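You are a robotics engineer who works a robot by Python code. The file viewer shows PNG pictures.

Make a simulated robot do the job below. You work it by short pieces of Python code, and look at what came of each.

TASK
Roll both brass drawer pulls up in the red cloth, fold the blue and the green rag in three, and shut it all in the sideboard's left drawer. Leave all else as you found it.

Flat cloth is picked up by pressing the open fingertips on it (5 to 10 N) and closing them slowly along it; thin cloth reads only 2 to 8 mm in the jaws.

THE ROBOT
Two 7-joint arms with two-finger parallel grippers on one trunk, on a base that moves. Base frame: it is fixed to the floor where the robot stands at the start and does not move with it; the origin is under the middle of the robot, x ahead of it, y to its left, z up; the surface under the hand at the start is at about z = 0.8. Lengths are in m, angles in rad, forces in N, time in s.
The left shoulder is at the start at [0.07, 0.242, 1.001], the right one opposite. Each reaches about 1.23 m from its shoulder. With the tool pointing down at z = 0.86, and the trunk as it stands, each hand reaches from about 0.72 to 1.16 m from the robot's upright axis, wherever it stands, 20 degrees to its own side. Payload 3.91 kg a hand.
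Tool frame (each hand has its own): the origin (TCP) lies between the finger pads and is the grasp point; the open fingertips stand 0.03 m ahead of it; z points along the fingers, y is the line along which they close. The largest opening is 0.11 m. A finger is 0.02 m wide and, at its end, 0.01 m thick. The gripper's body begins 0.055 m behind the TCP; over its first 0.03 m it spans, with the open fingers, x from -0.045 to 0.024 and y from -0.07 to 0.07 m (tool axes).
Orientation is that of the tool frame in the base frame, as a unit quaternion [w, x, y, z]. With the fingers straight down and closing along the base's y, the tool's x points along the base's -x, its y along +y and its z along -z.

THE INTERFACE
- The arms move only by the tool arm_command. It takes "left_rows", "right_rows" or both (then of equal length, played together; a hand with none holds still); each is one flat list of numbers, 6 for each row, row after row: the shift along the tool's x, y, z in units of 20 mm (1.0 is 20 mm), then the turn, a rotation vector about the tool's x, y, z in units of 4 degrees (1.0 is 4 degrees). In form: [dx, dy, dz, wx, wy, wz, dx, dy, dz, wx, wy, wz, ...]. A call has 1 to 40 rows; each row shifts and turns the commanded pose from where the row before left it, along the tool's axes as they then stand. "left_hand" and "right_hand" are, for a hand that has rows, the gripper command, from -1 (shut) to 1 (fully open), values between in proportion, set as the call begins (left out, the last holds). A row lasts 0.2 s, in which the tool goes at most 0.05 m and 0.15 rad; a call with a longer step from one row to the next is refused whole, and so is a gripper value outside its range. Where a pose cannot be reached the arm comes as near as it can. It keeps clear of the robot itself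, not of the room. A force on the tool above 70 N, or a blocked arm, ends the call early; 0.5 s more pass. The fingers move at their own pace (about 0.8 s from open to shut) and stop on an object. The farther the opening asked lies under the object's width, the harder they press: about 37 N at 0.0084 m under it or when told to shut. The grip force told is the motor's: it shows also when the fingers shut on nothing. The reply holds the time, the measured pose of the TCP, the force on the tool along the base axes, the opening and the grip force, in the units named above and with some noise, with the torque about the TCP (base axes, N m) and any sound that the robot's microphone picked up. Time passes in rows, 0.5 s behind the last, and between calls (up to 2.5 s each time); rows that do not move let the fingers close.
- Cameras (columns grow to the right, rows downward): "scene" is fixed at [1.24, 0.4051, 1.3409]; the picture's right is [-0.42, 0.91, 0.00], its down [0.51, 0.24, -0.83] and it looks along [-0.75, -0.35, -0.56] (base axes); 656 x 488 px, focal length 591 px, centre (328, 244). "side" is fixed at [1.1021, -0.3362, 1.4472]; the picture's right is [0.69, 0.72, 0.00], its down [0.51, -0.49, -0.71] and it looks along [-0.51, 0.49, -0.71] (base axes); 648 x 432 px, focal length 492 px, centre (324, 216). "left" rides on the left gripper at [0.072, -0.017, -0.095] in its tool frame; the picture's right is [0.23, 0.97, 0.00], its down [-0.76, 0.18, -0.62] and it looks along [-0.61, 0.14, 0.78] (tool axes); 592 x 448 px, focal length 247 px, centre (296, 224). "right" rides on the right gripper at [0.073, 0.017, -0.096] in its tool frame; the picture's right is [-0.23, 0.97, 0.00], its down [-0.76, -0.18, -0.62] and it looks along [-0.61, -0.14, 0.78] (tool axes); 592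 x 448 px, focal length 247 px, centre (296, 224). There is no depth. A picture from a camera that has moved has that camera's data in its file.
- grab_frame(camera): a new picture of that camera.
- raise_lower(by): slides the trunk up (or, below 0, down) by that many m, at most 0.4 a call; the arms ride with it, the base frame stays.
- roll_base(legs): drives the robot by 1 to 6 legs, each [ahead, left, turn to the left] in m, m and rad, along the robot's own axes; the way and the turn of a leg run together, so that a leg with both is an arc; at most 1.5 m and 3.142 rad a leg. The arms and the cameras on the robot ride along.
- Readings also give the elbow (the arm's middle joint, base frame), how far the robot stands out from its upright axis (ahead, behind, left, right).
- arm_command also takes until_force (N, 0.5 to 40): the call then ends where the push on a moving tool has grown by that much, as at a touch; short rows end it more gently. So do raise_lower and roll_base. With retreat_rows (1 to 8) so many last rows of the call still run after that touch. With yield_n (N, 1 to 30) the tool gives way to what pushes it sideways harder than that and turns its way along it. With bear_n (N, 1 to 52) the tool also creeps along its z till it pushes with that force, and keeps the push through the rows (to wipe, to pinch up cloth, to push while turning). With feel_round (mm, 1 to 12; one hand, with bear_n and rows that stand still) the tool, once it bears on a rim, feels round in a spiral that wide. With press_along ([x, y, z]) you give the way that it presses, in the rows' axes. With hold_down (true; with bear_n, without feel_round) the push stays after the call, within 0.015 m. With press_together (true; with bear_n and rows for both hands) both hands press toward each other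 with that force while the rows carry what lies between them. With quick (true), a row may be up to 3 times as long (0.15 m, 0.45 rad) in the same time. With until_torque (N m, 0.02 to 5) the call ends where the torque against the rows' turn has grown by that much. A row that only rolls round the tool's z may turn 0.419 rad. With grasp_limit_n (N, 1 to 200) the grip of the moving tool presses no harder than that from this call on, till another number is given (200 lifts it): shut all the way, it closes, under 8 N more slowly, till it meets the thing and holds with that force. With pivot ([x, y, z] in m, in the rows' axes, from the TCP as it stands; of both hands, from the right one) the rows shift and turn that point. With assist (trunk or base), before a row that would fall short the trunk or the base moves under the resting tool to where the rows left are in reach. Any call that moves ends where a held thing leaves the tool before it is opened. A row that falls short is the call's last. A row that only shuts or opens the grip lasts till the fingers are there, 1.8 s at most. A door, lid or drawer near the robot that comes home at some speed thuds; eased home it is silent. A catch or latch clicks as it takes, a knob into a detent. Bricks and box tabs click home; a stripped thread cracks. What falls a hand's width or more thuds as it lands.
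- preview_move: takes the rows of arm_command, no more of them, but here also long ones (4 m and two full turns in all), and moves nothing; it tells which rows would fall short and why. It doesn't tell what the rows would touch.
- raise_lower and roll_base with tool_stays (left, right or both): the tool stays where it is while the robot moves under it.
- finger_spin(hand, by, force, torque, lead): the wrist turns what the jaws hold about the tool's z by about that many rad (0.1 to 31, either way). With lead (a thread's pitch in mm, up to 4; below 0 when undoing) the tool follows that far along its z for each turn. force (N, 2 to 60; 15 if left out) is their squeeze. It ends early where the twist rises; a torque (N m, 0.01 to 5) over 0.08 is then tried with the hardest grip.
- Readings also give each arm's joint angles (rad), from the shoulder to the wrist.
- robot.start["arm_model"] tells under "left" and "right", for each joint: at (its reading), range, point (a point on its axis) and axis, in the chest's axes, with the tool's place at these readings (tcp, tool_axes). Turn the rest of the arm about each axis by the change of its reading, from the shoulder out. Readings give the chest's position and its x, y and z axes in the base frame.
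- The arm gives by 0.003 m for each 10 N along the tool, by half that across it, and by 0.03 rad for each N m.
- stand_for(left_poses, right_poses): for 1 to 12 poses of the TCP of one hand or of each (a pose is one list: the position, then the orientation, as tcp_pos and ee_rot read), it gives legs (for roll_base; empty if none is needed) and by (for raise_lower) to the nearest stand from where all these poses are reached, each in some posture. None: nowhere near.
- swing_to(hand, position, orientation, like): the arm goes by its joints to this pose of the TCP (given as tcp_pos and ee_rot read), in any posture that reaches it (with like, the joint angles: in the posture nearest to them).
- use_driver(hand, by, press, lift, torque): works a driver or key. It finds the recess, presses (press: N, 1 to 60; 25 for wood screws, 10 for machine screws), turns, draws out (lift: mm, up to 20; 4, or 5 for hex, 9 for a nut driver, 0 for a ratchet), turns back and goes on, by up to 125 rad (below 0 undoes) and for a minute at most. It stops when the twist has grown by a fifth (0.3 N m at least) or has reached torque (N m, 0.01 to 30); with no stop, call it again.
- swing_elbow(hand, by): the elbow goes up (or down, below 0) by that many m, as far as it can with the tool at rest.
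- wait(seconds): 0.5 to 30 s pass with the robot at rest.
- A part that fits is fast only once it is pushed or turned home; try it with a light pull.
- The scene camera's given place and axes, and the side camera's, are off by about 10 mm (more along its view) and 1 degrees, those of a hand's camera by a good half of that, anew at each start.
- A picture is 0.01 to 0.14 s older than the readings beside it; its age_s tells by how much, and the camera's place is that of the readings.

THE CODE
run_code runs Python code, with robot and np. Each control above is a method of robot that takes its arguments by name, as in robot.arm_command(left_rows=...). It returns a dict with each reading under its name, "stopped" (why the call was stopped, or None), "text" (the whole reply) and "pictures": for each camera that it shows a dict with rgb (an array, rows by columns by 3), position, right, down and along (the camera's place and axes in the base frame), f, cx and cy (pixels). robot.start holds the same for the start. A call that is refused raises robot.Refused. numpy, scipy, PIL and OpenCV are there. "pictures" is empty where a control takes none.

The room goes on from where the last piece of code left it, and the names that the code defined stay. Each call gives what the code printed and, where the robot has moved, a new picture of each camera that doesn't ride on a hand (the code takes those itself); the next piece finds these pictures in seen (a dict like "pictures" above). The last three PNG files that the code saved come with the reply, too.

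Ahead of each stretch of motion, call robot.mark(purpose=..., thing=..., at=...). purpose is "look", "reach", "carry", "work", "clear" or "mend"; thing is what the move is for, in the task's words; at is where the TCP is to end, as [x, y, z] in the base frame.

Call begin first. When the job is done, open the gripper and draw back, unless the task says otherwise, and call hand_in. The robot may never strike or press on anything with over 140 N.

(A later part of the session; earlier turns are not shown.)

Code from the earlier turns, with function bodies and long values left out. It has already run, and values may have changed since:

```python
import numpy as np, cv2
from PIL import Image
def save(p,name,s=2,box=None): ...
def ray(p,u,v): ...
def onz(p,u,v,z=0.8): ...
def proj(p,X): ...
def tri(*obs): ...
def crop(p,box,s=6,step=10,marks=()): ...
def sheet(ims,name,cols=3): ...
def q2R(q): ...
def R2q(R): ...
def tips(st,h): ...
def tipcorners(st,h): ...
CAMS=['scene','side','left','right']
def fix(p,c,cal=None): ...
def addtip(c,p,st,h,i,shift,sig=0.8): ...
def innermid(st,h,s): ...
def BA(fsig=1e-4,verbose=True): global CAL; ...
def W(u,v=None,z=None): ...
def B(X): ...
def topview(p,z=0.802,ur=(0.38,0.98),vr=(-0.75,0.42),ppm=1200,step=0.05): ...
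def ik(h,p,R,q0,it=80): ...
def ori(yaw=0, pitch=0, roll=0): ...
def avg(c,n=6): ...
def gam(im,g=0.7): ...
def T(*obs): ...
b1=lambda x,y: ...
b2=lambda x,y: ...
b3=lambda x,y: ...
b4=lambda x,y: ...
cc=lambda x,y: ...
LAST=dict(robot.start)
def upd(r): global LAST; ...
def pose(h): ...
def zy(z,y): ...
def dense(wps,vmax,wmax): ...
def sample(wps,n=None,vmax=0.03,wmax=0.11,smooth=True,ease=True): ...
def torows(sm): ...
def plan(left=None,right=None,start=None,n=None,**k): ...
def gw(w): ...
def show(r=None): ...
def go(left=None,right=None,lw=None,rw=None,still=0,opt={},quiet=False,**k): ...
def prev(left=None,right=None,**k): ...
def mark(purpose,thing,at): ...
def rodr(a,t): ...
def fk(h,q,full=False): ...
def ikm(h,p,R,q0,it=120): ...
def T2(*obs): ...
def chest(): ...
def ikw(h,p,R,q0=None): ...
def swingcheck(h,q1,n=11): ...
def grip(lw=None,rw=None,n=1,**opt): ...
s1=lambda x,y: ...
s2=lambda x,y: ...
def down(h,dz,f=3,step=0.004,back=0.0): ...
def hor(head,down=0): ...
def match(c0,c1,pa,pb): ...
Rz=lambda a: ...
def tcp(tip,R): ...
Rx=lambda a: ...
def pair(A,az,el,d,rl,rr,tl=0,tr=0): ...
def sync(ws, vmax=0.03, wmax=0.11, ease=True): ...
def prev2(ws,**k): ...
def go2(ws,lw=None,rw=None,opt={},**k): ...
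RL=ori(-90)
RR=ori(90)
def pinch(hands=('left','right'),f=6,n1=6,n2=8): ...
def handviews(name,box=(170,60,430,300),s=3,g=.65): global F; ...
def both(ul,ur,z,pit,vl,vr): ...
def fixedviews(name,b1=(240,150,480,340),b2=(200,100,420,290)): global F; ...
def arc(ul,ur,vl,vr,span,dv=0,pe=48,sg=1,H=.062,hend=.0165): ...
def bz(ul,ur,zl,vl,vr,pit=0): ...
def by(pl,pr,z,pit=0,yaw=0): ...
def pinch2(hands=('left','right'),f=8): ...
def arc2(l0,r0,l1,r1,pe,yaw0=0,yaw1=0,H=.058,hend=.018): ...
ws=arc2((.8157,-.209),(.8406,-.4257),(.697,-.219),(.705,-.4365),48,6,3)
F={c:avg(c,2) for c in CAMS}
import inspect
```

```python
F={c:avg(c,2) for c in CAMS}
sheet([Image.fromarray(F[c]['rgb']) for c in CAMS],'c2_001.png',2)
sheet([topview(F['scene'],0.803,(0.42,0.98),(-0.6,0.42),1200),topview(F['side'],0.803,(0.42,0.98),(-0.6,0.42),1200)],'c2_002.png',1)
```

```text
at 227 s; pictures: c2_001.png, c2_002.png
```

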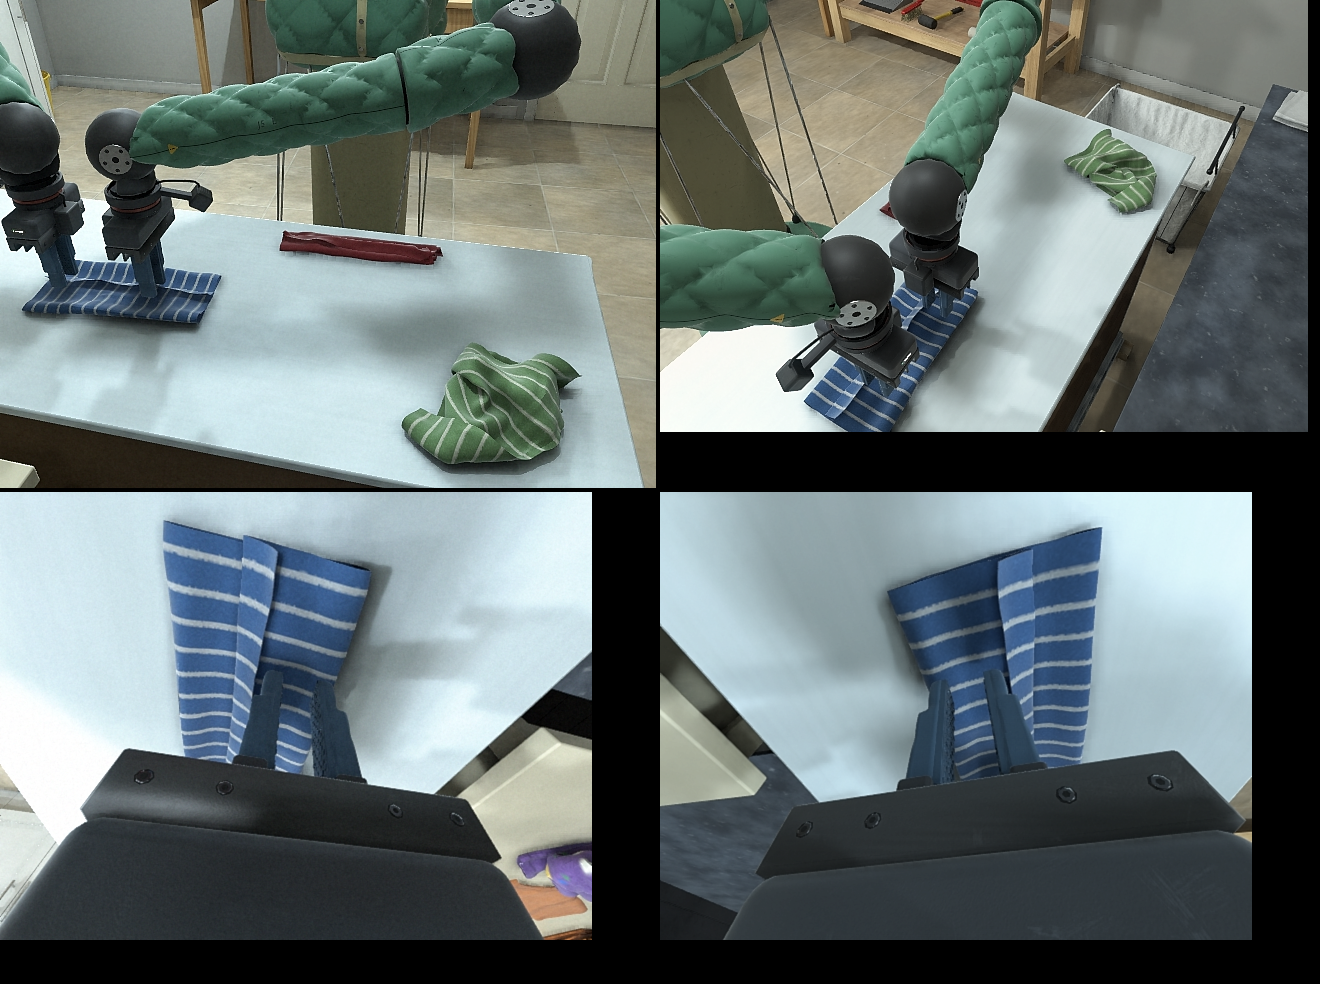

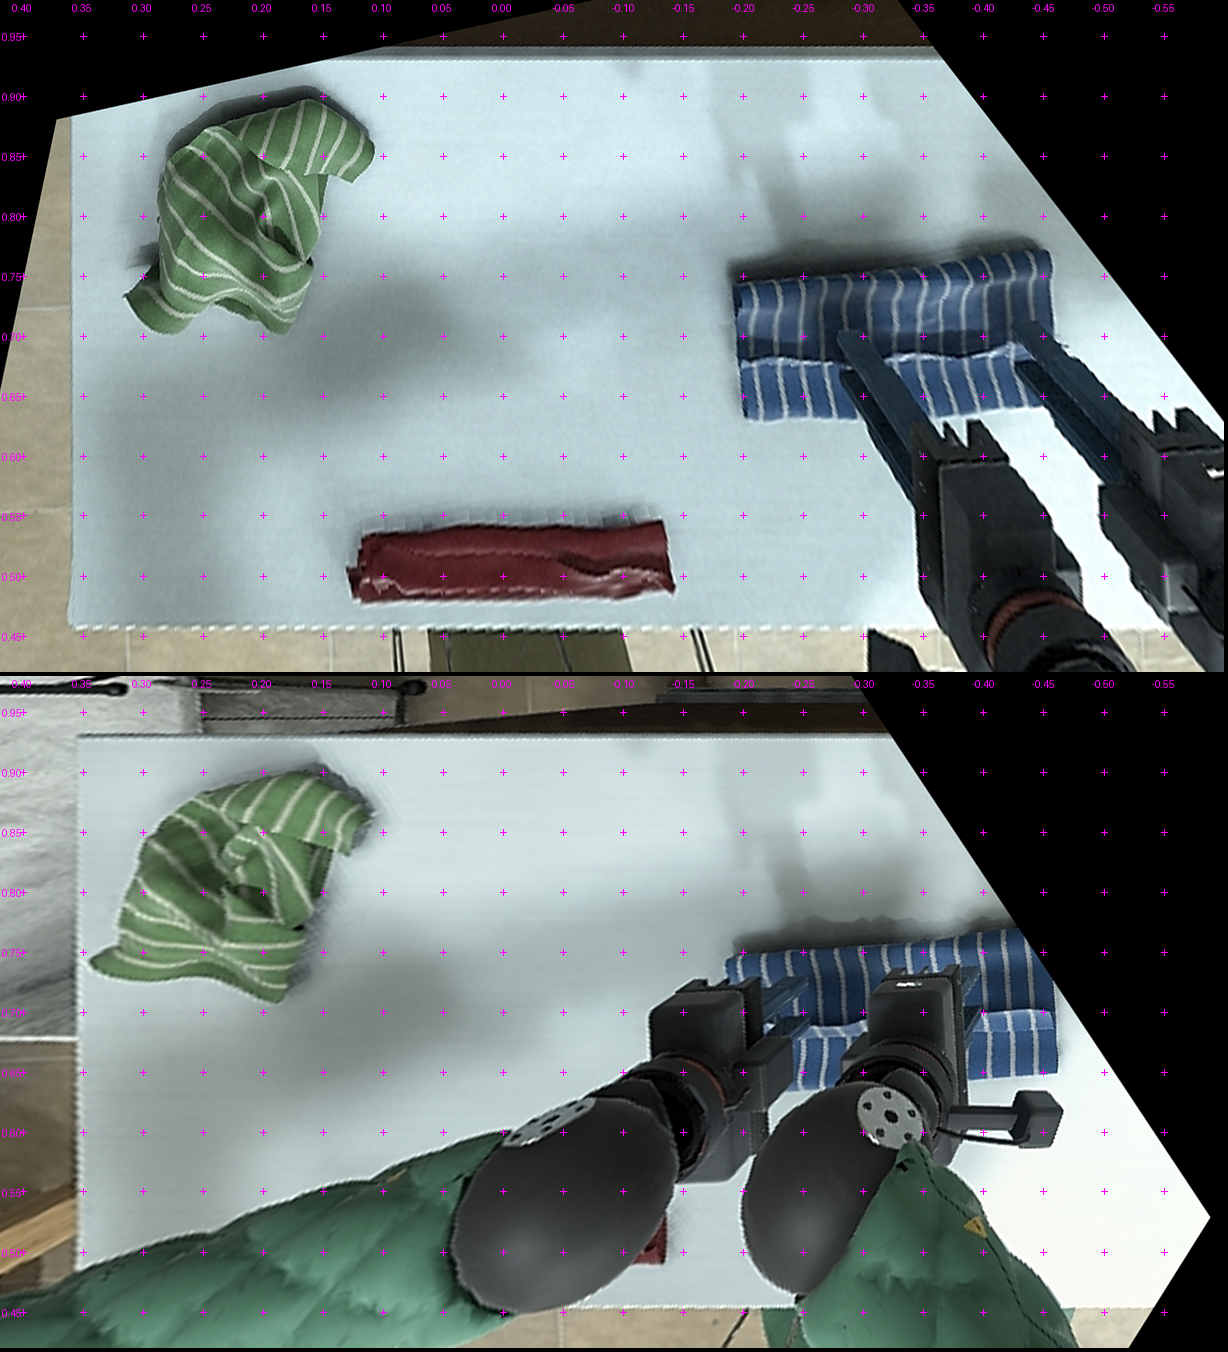

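```python
mark('work','blue rag',(0.668,-0.265,0.837))
r=go2([by((0.723,-0.261),(0.732,-0.397),0.812,0,3),by((0.718,-0.2615),(0.727,-0.3975),0.807,0,3)],lw=0.002,rw=0.002,vmax=.008,opt=dict(grasp_limit_n=200))
r=go2([by((0.690,-0.263),(0.699,-0.399),0.8065,0,3),by((0.668,-0.264),(0.677,-0.400),0.8065,0,3)],vmax=.007)
handviews('c2_003.png',(140,10,460,300),2.4)
```

```text
rows 5
left p [ 0.719  -0.2622  0.8369] z [-0.  0. -1.] y [ 1.    0.06 -0.  ] F [-0.3  0.8  0. ] w 0.0 g 27.0 q [ 1.34  0.21 -1.7   1.47  1.35 -1.37 -0.22] elb [0.54 0.2  1.14]
right p [ 0.7274 -0.3972  0.8364] z [-0.  0. -1.] y [-1.   -0.05  0.  ] F [ 0.3  0.  -0.6] w 0.0 g 27.5 q [ 1.6   0.81 -2.07  1.73  1.5  -1.09 -0.68] elb [ 0.42 -0.73  1.27]
  > left joints allow a turn about the tool's z of: [2.618, -3.316]
  > right joints allow a turn about the tool's z of: [3.665, -2.269]
rows 9
left p [ 0.6684 -0.2633  0.8362] z [ 0.01 -0.   -1.  ] y [1.   0.05 0.01] F [-0.2  0.4  0. ] w 0.0 g 27.0 q [ 1.34  0.24 -1.72  1.6   1.31 -1.37 -0.12] elb [0.54 0.21 1.14]
right p [ 0.6769 -0.4001  0.8362] z [-0. -0. -1.] y [-1.   -0.05  0.  ] F [-0.3 -0.  -0.3] w 0.0 g 27.4 q [ 1.61  0.86 -2.09  1.85  1.44 -1.09 -0.6 ] elb [ 0.4  -0.75  1.27]
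  > left joints allow a turn about the tool's z of: [2.793, -3.665]
  > right joints allow a turn about the tool's z of: [3.665, -2.269]
at 231 s; pictures: scene, side, c2_003.png
```

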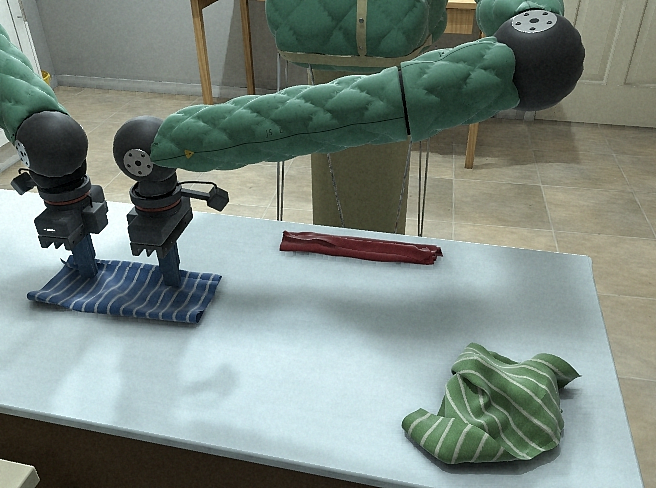

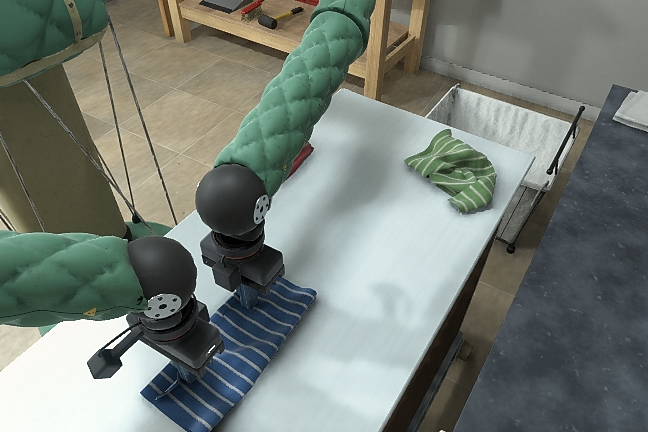

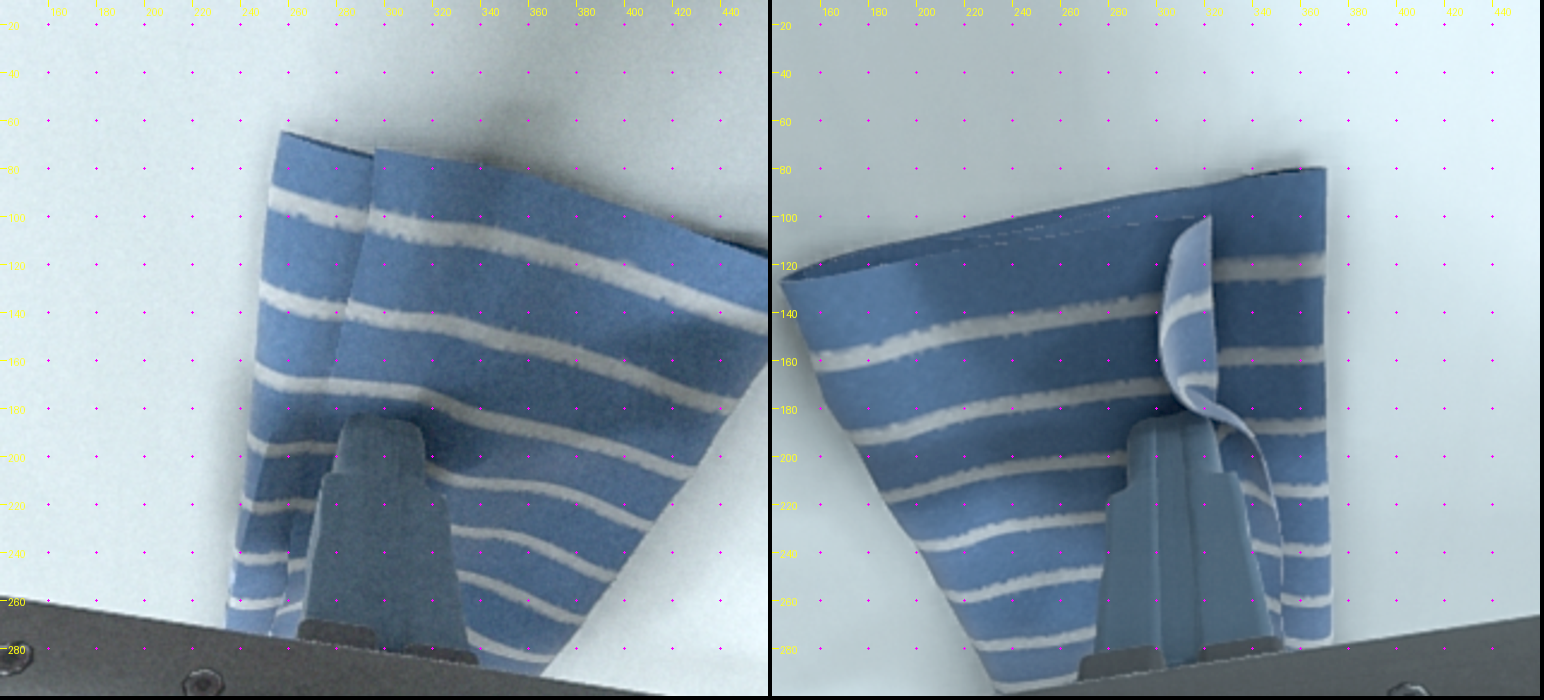

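```python
mark('work','blue rag',(0.670,-0.45,0.8365))
r=go(right=[tcp((0.674,-0.425,0.8065),Rz(3)@RR),tcp((0.670,-0.448,0.8065),Rz(3)@RR)],vmax=.008)
handviews('c2_004.png',(140,10,460,300),2.4)
```

```text
rows 7
left p [ 0.6682 -0.2634  0.8364] z [ 0.01 -0.   -1.  ] y [1.   0.05 0.01] F [-0.2  0.4  0. ] w 0.0 g 27.2 q [ 1.34  0.24 -1.72  1.6   1.32 -1.37 -0.12] elb [0.54 0.22 1.14]
right p [ 0.6698 -0.4486  0.8366] z [ 0.01  0.   -1.  ] y [-1.   -0.05 -0.01] F [ 0.3 -0.1 -0.3] w 0.0 g 27.1 q [ 1.62  0.94 -2.11  1.86  1.44 -1.08 -0.67] elb [ 0.37 -0.78  1.27]
  > right joints allow a turn about the tool's z of: [3.665, -2.269]
at 232 s; pictures: scene, side, c2_004.png
```

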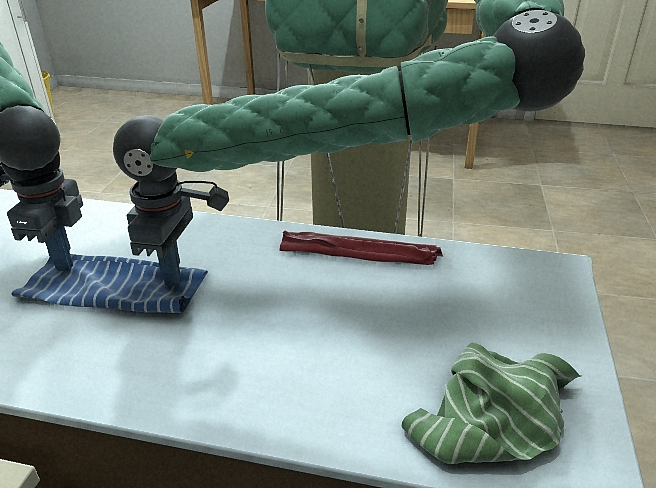

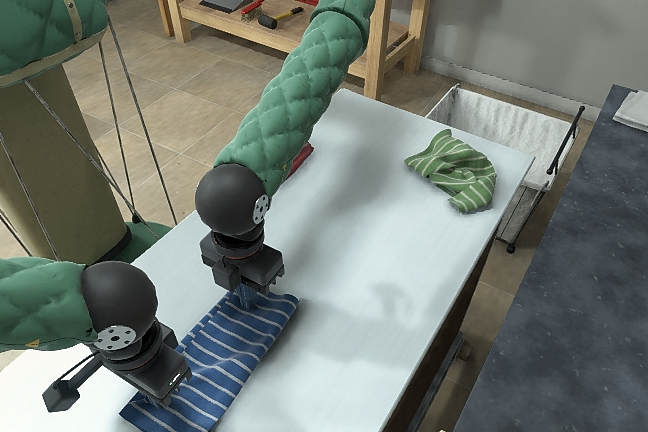

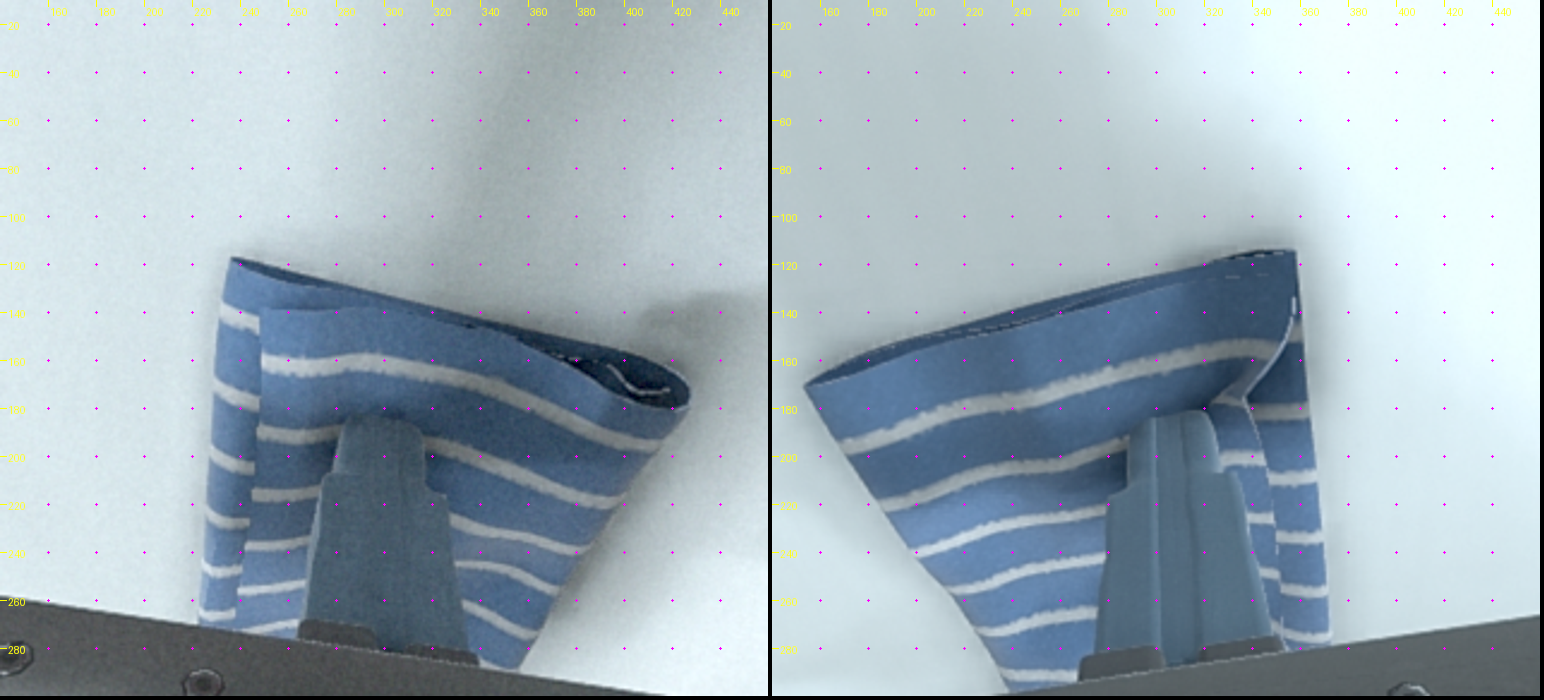

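```python
F={c:avg(c,6) for c in ('scene','side')}
sheet([gam(crop(F['scene'],(390,330,600,480),6,10),.8),gam(crop(F['side'],(390,115,515,225),8,10),.8)],'c2_005.png',1)
```

```text
at 232 s; pictures: c2_005.png
```

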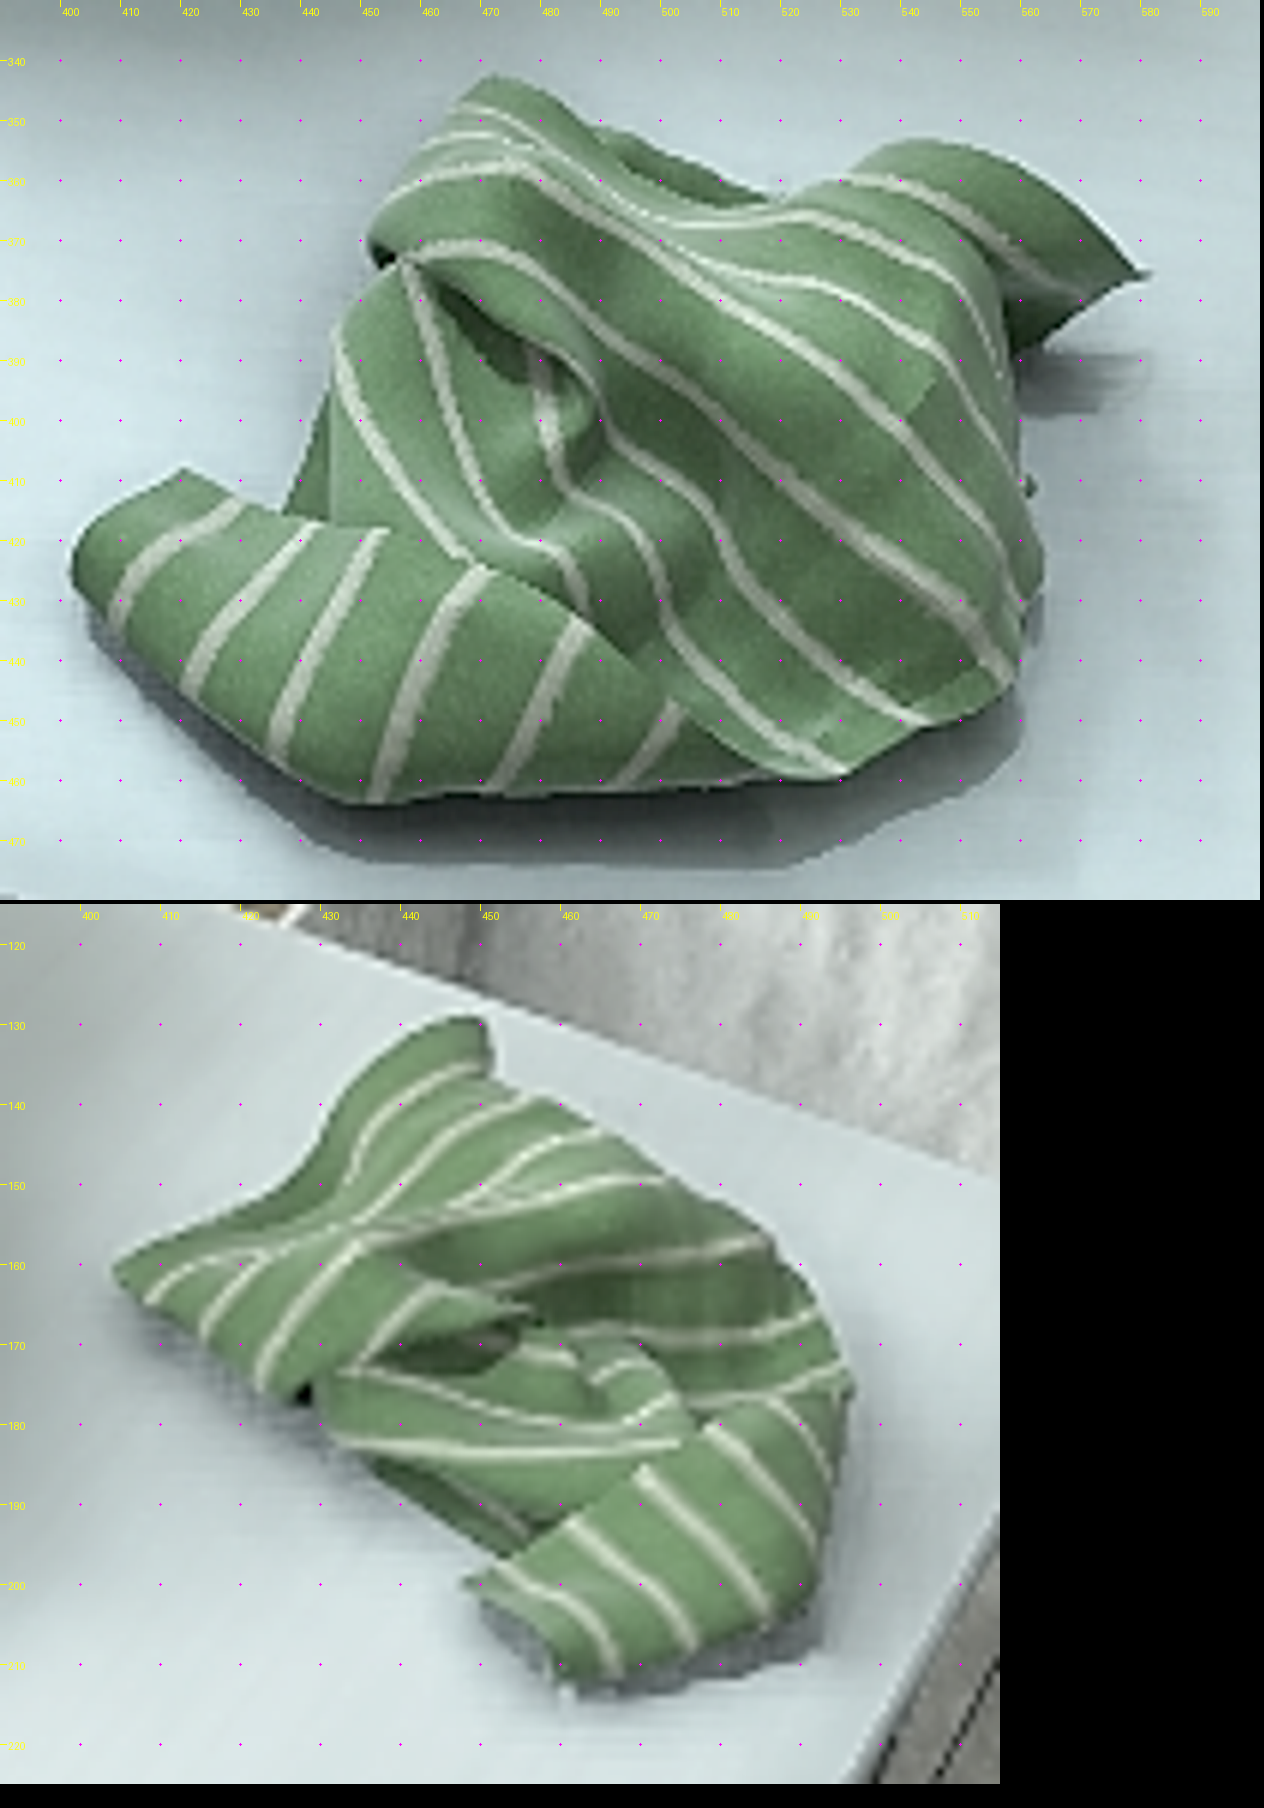

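```python
pts={'G1':((581,376),(450,129)),'G2':((420.5,408),(447.5,199.5)),'s1':((430,413),(452.5,197)),'s2':((441,417),(461,191.5)),'s3':((453,418),(470,185.5)),'s4':((470,424),(478,180.5)),'s5':((487,433),(486,177)),
'G2long':((402,425),(461,212.5)),'nose':((472,342.5),(404,160.5)),'G1long':((545,353),(433,139)),'g1s':((566,379),(451,135.5))}
for k,(a,b) in pts.items(): print(k,T(('scene',*a),('side',*b)))
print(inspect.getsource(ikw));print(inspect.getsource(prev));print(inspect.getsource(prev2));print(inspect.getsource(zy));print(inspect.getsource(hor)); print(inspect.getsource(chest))
print(LAST['text'])
```

```text
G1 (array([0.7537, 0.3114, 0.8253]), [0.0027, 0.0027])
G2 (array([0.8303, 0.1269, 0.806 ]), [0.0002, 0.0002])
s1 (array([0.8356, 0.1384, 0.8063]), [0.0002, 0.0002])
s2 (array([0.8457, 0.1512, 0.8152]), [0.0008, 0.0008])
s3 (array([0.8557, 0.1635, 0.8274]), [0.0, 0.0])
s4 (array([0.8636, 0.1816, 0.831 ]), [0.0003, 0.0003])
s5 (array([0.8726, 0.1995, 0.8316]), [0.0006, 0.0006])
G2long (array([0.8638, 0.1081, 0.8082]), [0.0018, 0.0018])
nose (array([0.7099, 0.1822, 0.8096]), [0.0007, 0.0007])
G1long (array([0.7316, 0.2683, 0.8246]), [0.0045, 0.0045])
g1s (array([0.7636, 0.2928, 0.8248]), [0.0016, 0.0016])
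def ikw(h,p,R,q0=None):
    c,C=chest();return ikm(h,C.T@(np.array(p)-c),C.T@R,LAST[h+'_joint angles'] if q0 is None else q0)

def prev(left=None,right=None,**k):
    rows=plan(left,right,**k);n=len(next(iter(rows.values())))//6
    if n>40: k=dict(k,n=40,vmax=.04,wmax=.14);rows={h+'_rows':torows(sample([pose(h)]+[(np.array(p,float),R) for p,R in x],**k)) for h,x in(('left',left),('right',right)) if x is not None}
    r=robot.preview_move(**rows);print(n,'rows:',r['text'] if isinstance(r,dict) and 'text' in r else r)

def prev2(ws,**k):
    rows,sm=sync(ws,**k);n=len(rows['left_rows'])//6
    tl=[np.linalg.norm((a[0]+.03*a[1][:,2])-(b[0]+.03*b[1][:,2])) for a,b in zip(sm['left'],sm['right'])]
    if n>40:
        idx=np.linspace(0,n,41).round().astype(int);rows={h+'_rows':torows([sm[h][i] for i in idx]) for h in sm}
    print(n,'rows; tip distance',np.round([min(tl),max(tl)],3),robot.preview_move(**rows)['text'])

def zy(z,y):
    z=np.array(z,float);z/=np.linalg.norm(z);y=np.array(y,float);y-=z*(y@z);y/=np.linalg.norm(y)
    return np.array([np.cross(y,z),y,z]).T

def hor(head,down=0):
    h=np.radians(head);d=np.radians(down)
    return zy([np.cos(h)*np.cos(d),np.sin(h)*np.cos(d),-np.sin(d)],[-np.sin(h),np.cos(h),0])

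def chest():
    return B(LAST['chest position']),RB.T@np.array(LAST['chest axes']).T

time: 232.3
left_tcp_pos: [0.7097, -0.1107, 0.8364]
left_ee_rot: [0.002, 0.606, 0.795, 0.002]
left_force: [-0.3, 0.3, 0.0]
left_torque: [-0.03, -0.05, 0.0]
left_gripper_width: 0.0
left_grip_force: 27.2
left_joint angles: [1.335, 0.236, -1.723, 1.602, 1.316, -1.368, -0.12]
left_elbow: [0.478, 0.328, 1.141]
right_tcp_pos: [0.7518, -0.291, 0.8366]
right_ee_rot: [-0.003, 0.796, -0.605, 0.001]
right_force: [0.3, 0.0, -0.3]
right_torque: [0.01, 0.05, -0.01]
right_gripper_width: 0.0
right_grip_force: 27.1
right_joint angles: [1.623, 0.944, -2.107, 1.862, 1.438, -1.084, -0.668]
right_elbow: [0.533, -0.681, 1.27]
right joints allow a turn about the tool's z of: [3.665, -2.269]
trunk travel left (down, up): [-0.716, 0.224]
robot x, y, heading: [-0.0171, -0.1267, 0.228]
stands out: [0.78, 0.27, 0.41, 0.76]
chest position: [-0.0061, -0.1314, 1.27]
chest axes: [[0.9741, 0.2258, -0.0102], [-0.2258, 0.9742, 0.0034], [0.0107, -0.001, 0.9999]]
at 232 s; pictures: none, as the robot has not moved
```

```python
ws=[by((0.667,-0.262),(0.668,-0.448),0.835,0,3),
    (tcp((0.69,-0.15,0.89),Rz(2)@RL),tcp((0.70,-0.335,0.89),Rz(-3)@RR)),
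    (tcp((0.745,0.23,0.895),Rz(0)@RL),tcp((0.82,0.05,0.89),Rz(-22)@RR)),
    (tcp((0.754,0.298,0.868),Rz(0)@RL),tcp((0.842,0.122,0.862),Rz(-28)@RR))]
prev2(ws,vmax=.04)
```

```text
18 rows; tip distance [0.185 0.197] every row is in reach
at 232 s; pictures: scene, side
```

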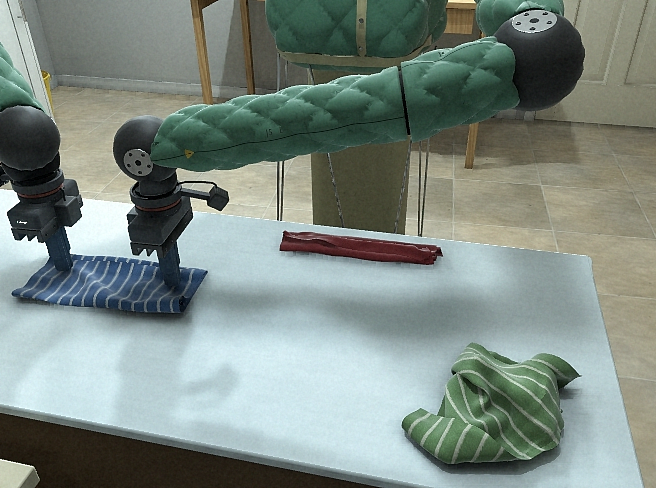

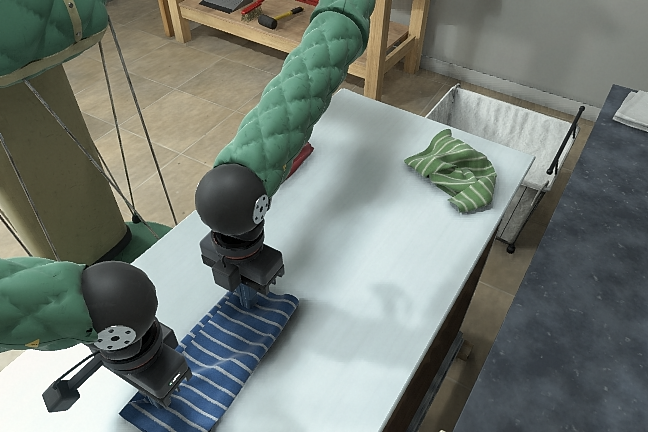

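```python
mark('clear','blue rag',(0.668,-0.255,0.875))
r=go2([by((0.667,-0.262),(0.667,-0.448),0.825,0,3),by((0.668,-0.255),(0.670,-0.44),0.845,0,3)],vmax=.015)
handviews('c2_006.png',(140,40,460,300),2.4)
sheet([topview(F['scene'],0.803,(0.55,0.85),(-0.6,-0.15),1600),topview(F['side'],0.803,(0.55,0.85),(-0.6,-0.15),1600)],'c2_007.png',2)
```

```text
rows 4
left p [ 0.6682 -0.2549  0.8748] z [-0.01 -0.   -1.  ] y [ 1.    0.05 -0.01] F [-0.3  0.4 -0.1] w 0.0 g 27.2 q [ 1.36  0.26 -1.7   1.64  1.35 -1.4  -0.12] elb [0.54 0.23 1.16]
right p [ 0.6705 -0.4402  0.8749] z [-0.  0. -1.] y [-1.   -0.05  0.  ] F [ 0.1  0.4 -0.3] w 0.0 g 27.4 q [ 1.66  0.95 -2.09  1.89  1.47 -1.13 -0.67] elb [ 0.37 -0.78  1.29]
  > left joints allow a turn about the tool's z of: [2.793, -3.491]
  > right joints allow a turn about the tool's z of: [3.665, -2.269]
at 234 s; pictures: scene, side, c2_006.png, c2_007.png
```

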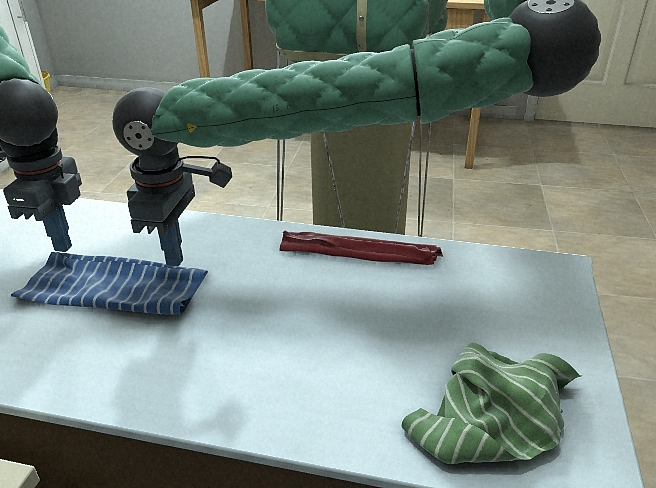

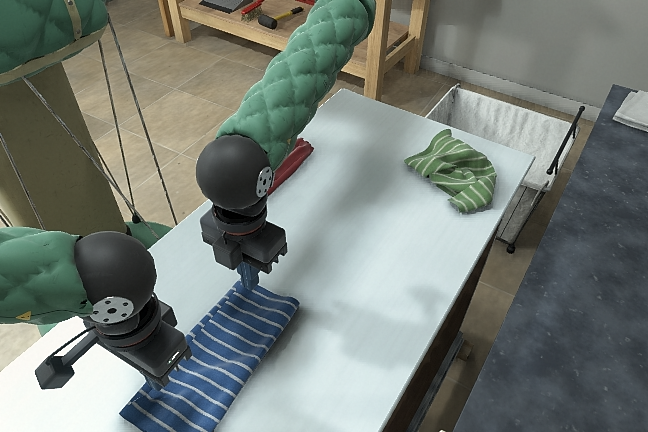

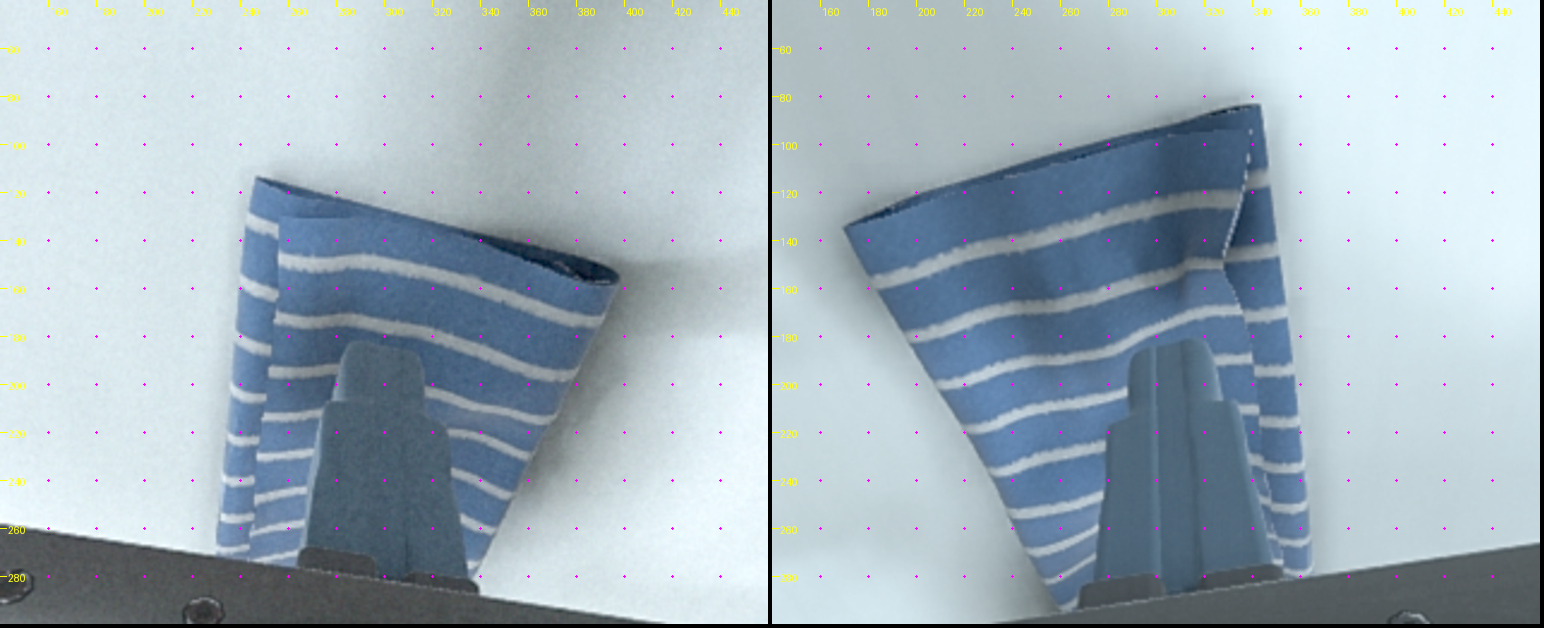

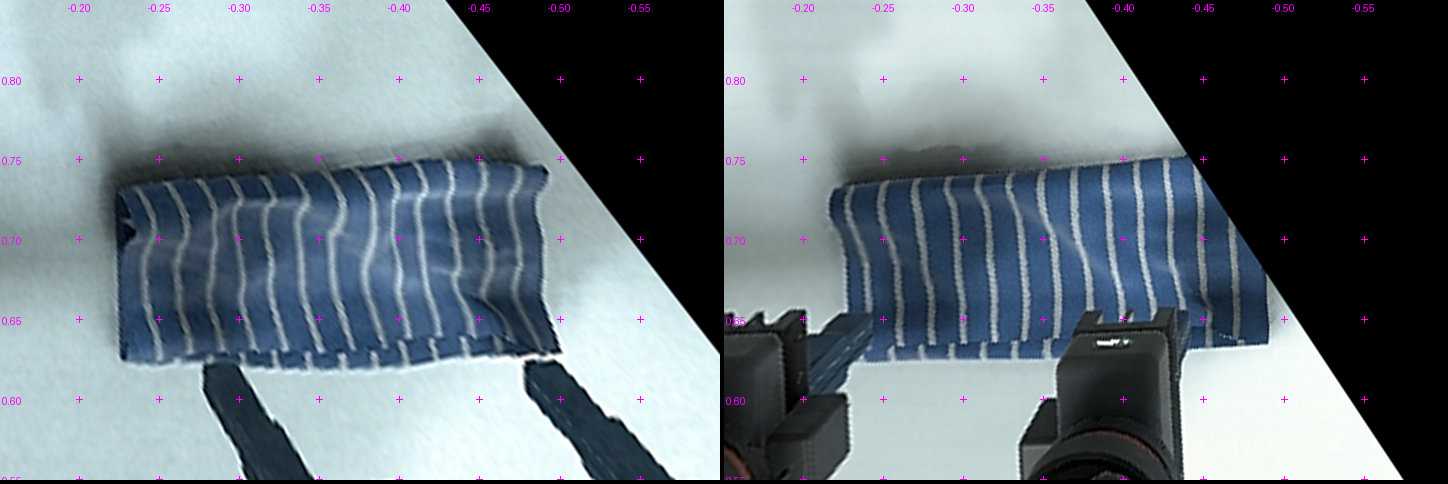

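```python
mark('reach','green rag',(0.754,0.298,0.845))
ws=[(tcp((0.69,-0.15,0.885),Rz(2)@RL),tcp((0.70,-0.335,0.885),Rz(-3)@RR)),
    (tcp((0.745,0.23,0.89),Rz(0)@RL),tcp((0.82,0.05,0.885),Rz(-22)@RR)),
    (tcp((0.754,0.298,0.868),Rz(0)@RL),tcp((0.842,0.122,0.862),Rz(-28)@RR))]
r=go2(ws,lw=0.05,rw=0.045,vmax=.04)
F={c:avg(c,3) for c in CAMS}
sheet([gam(crop(F[c],(150,60,450,300),3,20),.7) for c in ('left','right')],'c2_008.png',2)
```

```text
rows 17
left p [0.7509 0.2989 0.8985] z [ 0. -0. -1.] y [1.   0.01 0.  ] F [-0.4  0.3  0.2] w 0.0504 g 0.0 q [ 1.43  1.01 -1.69  1.66  1.46 -1.32 -0.9 ] elb [0.33 0.56 1.22]
right p [0.8388 0.124  0.8903] z [ 0. -0. -1.] y [-0.88  0.47 -0.  ] F [0.4 0.  0. ] w 0.0451 g 0.0 q [ 1.52 -0.09 -1.9   0.97  1.71 -1.27 -0.03] elb [ 0.56 -0.28  1.23]
  > left joints allow a turn about the tool's z of: [1.92, -3.84]
  > right joints allow a turn about the tool's z of: [3.142, -2.793]
at 238 s; pictures: scene, side, c2_008.png
```

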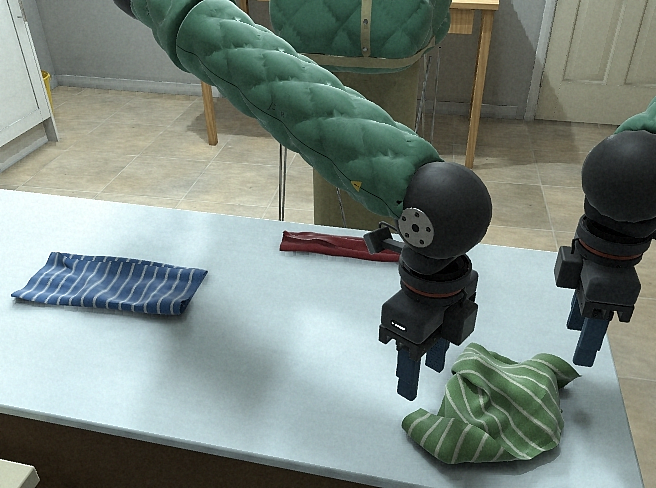

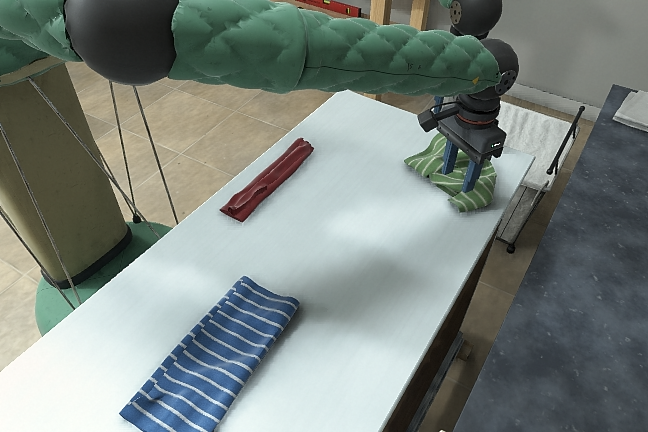

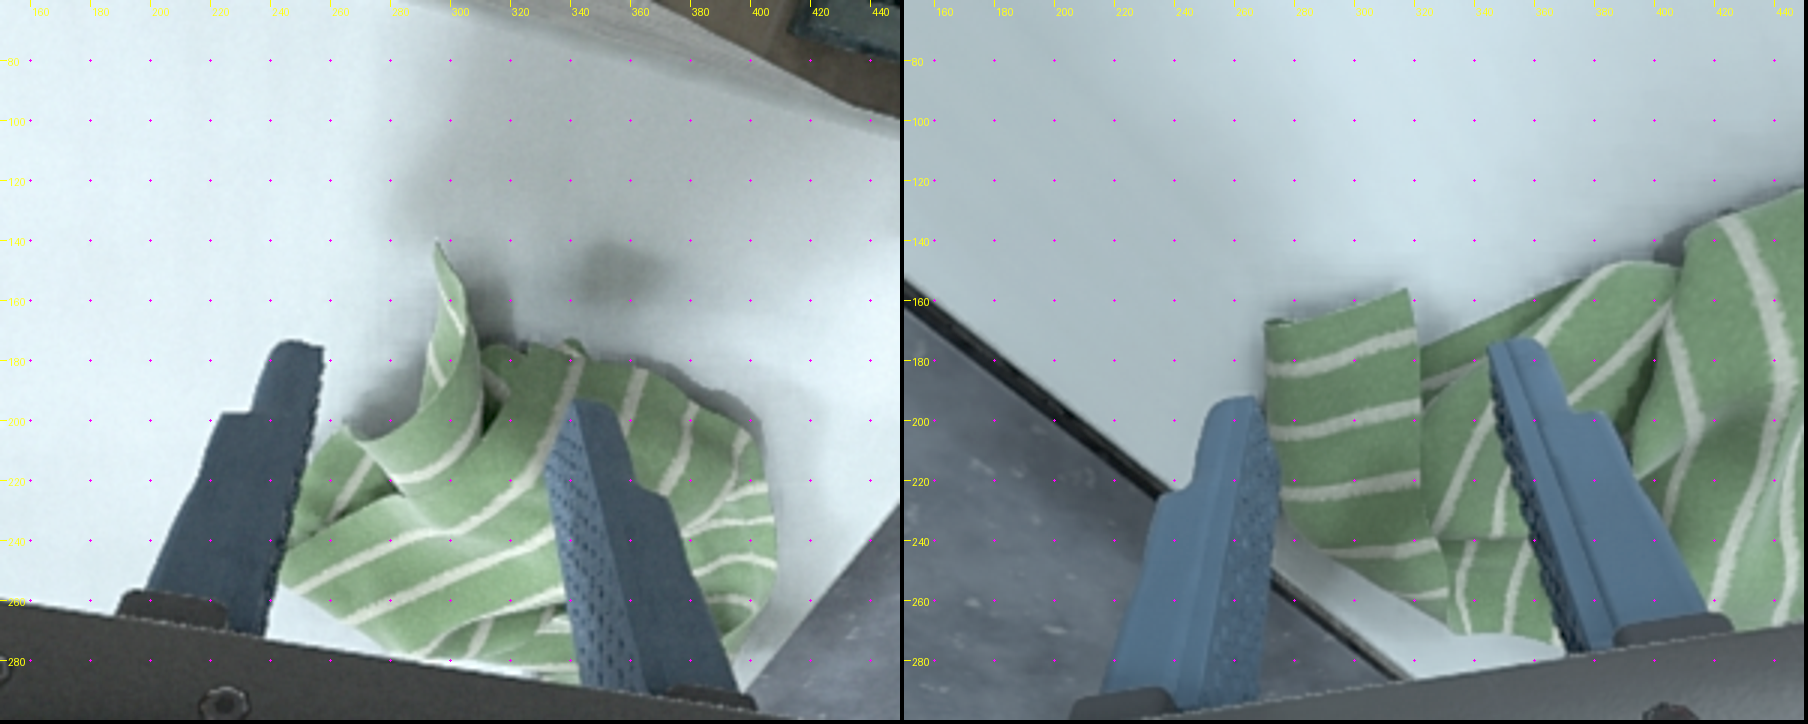

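```python
F={c:avg(c,6) for c in CAMS}
sheet([gam(crop(F['left'],(250,125,350,225),8,10),.7),gam(crop(F['right'],(255,140,365,250),7.3,10),.7),gam(crop(F['scene'],(510,335,600,405),9,10),.8),gam(crop(F['scene'],(392,385,482,465),9,10),.8)],'c2_009.png',2)
print('G1',T(('left',295.5,139.5),('scene',581,376)))
print('G1 s1 end',T(('left',304,172),('scene',566,379)))
print('G2',T(('right',318,156.5),('scene',420.5,408),('side',447.5,199.5)))
print('G2 s1',T(('right',320,173),('scene',430,413)))
print('G2 s2',T(('right',322,195),('scene',441,417)))
print('G2 s3',T(('right',322,220),('scene',453,418)))
print('G2 fold',T(('right',270.5,167),('scene',402,425)))
```

```text
G1 (array([0.7453, 0.3141, 0.8134]), [0.0005, 0.0005])
G1 s1 end (array([0.7584, 0.2932, 0.8185]), [0.001, 0.001])
G2 (array([0.8299, 0.1275, 0.8057]), [0.0007, 0.0007, 0.0001])
G2 s1 (array([0.8367, 0.1388, 0.8076]), [0.0005, 0.0005])
G2 s2 (array([0.8458, 0.1518, 0.8149]), [0.001, 0.001])
G2 s3 (array([0.8559, 0.1639, 0.828 ]), [0.0005, 0.0005])
G2 fold (array([0.8622, 0.1091, 0.809 ]), [0.0003, 0.0003])
at 238 s; pictures: c2_009.png
```

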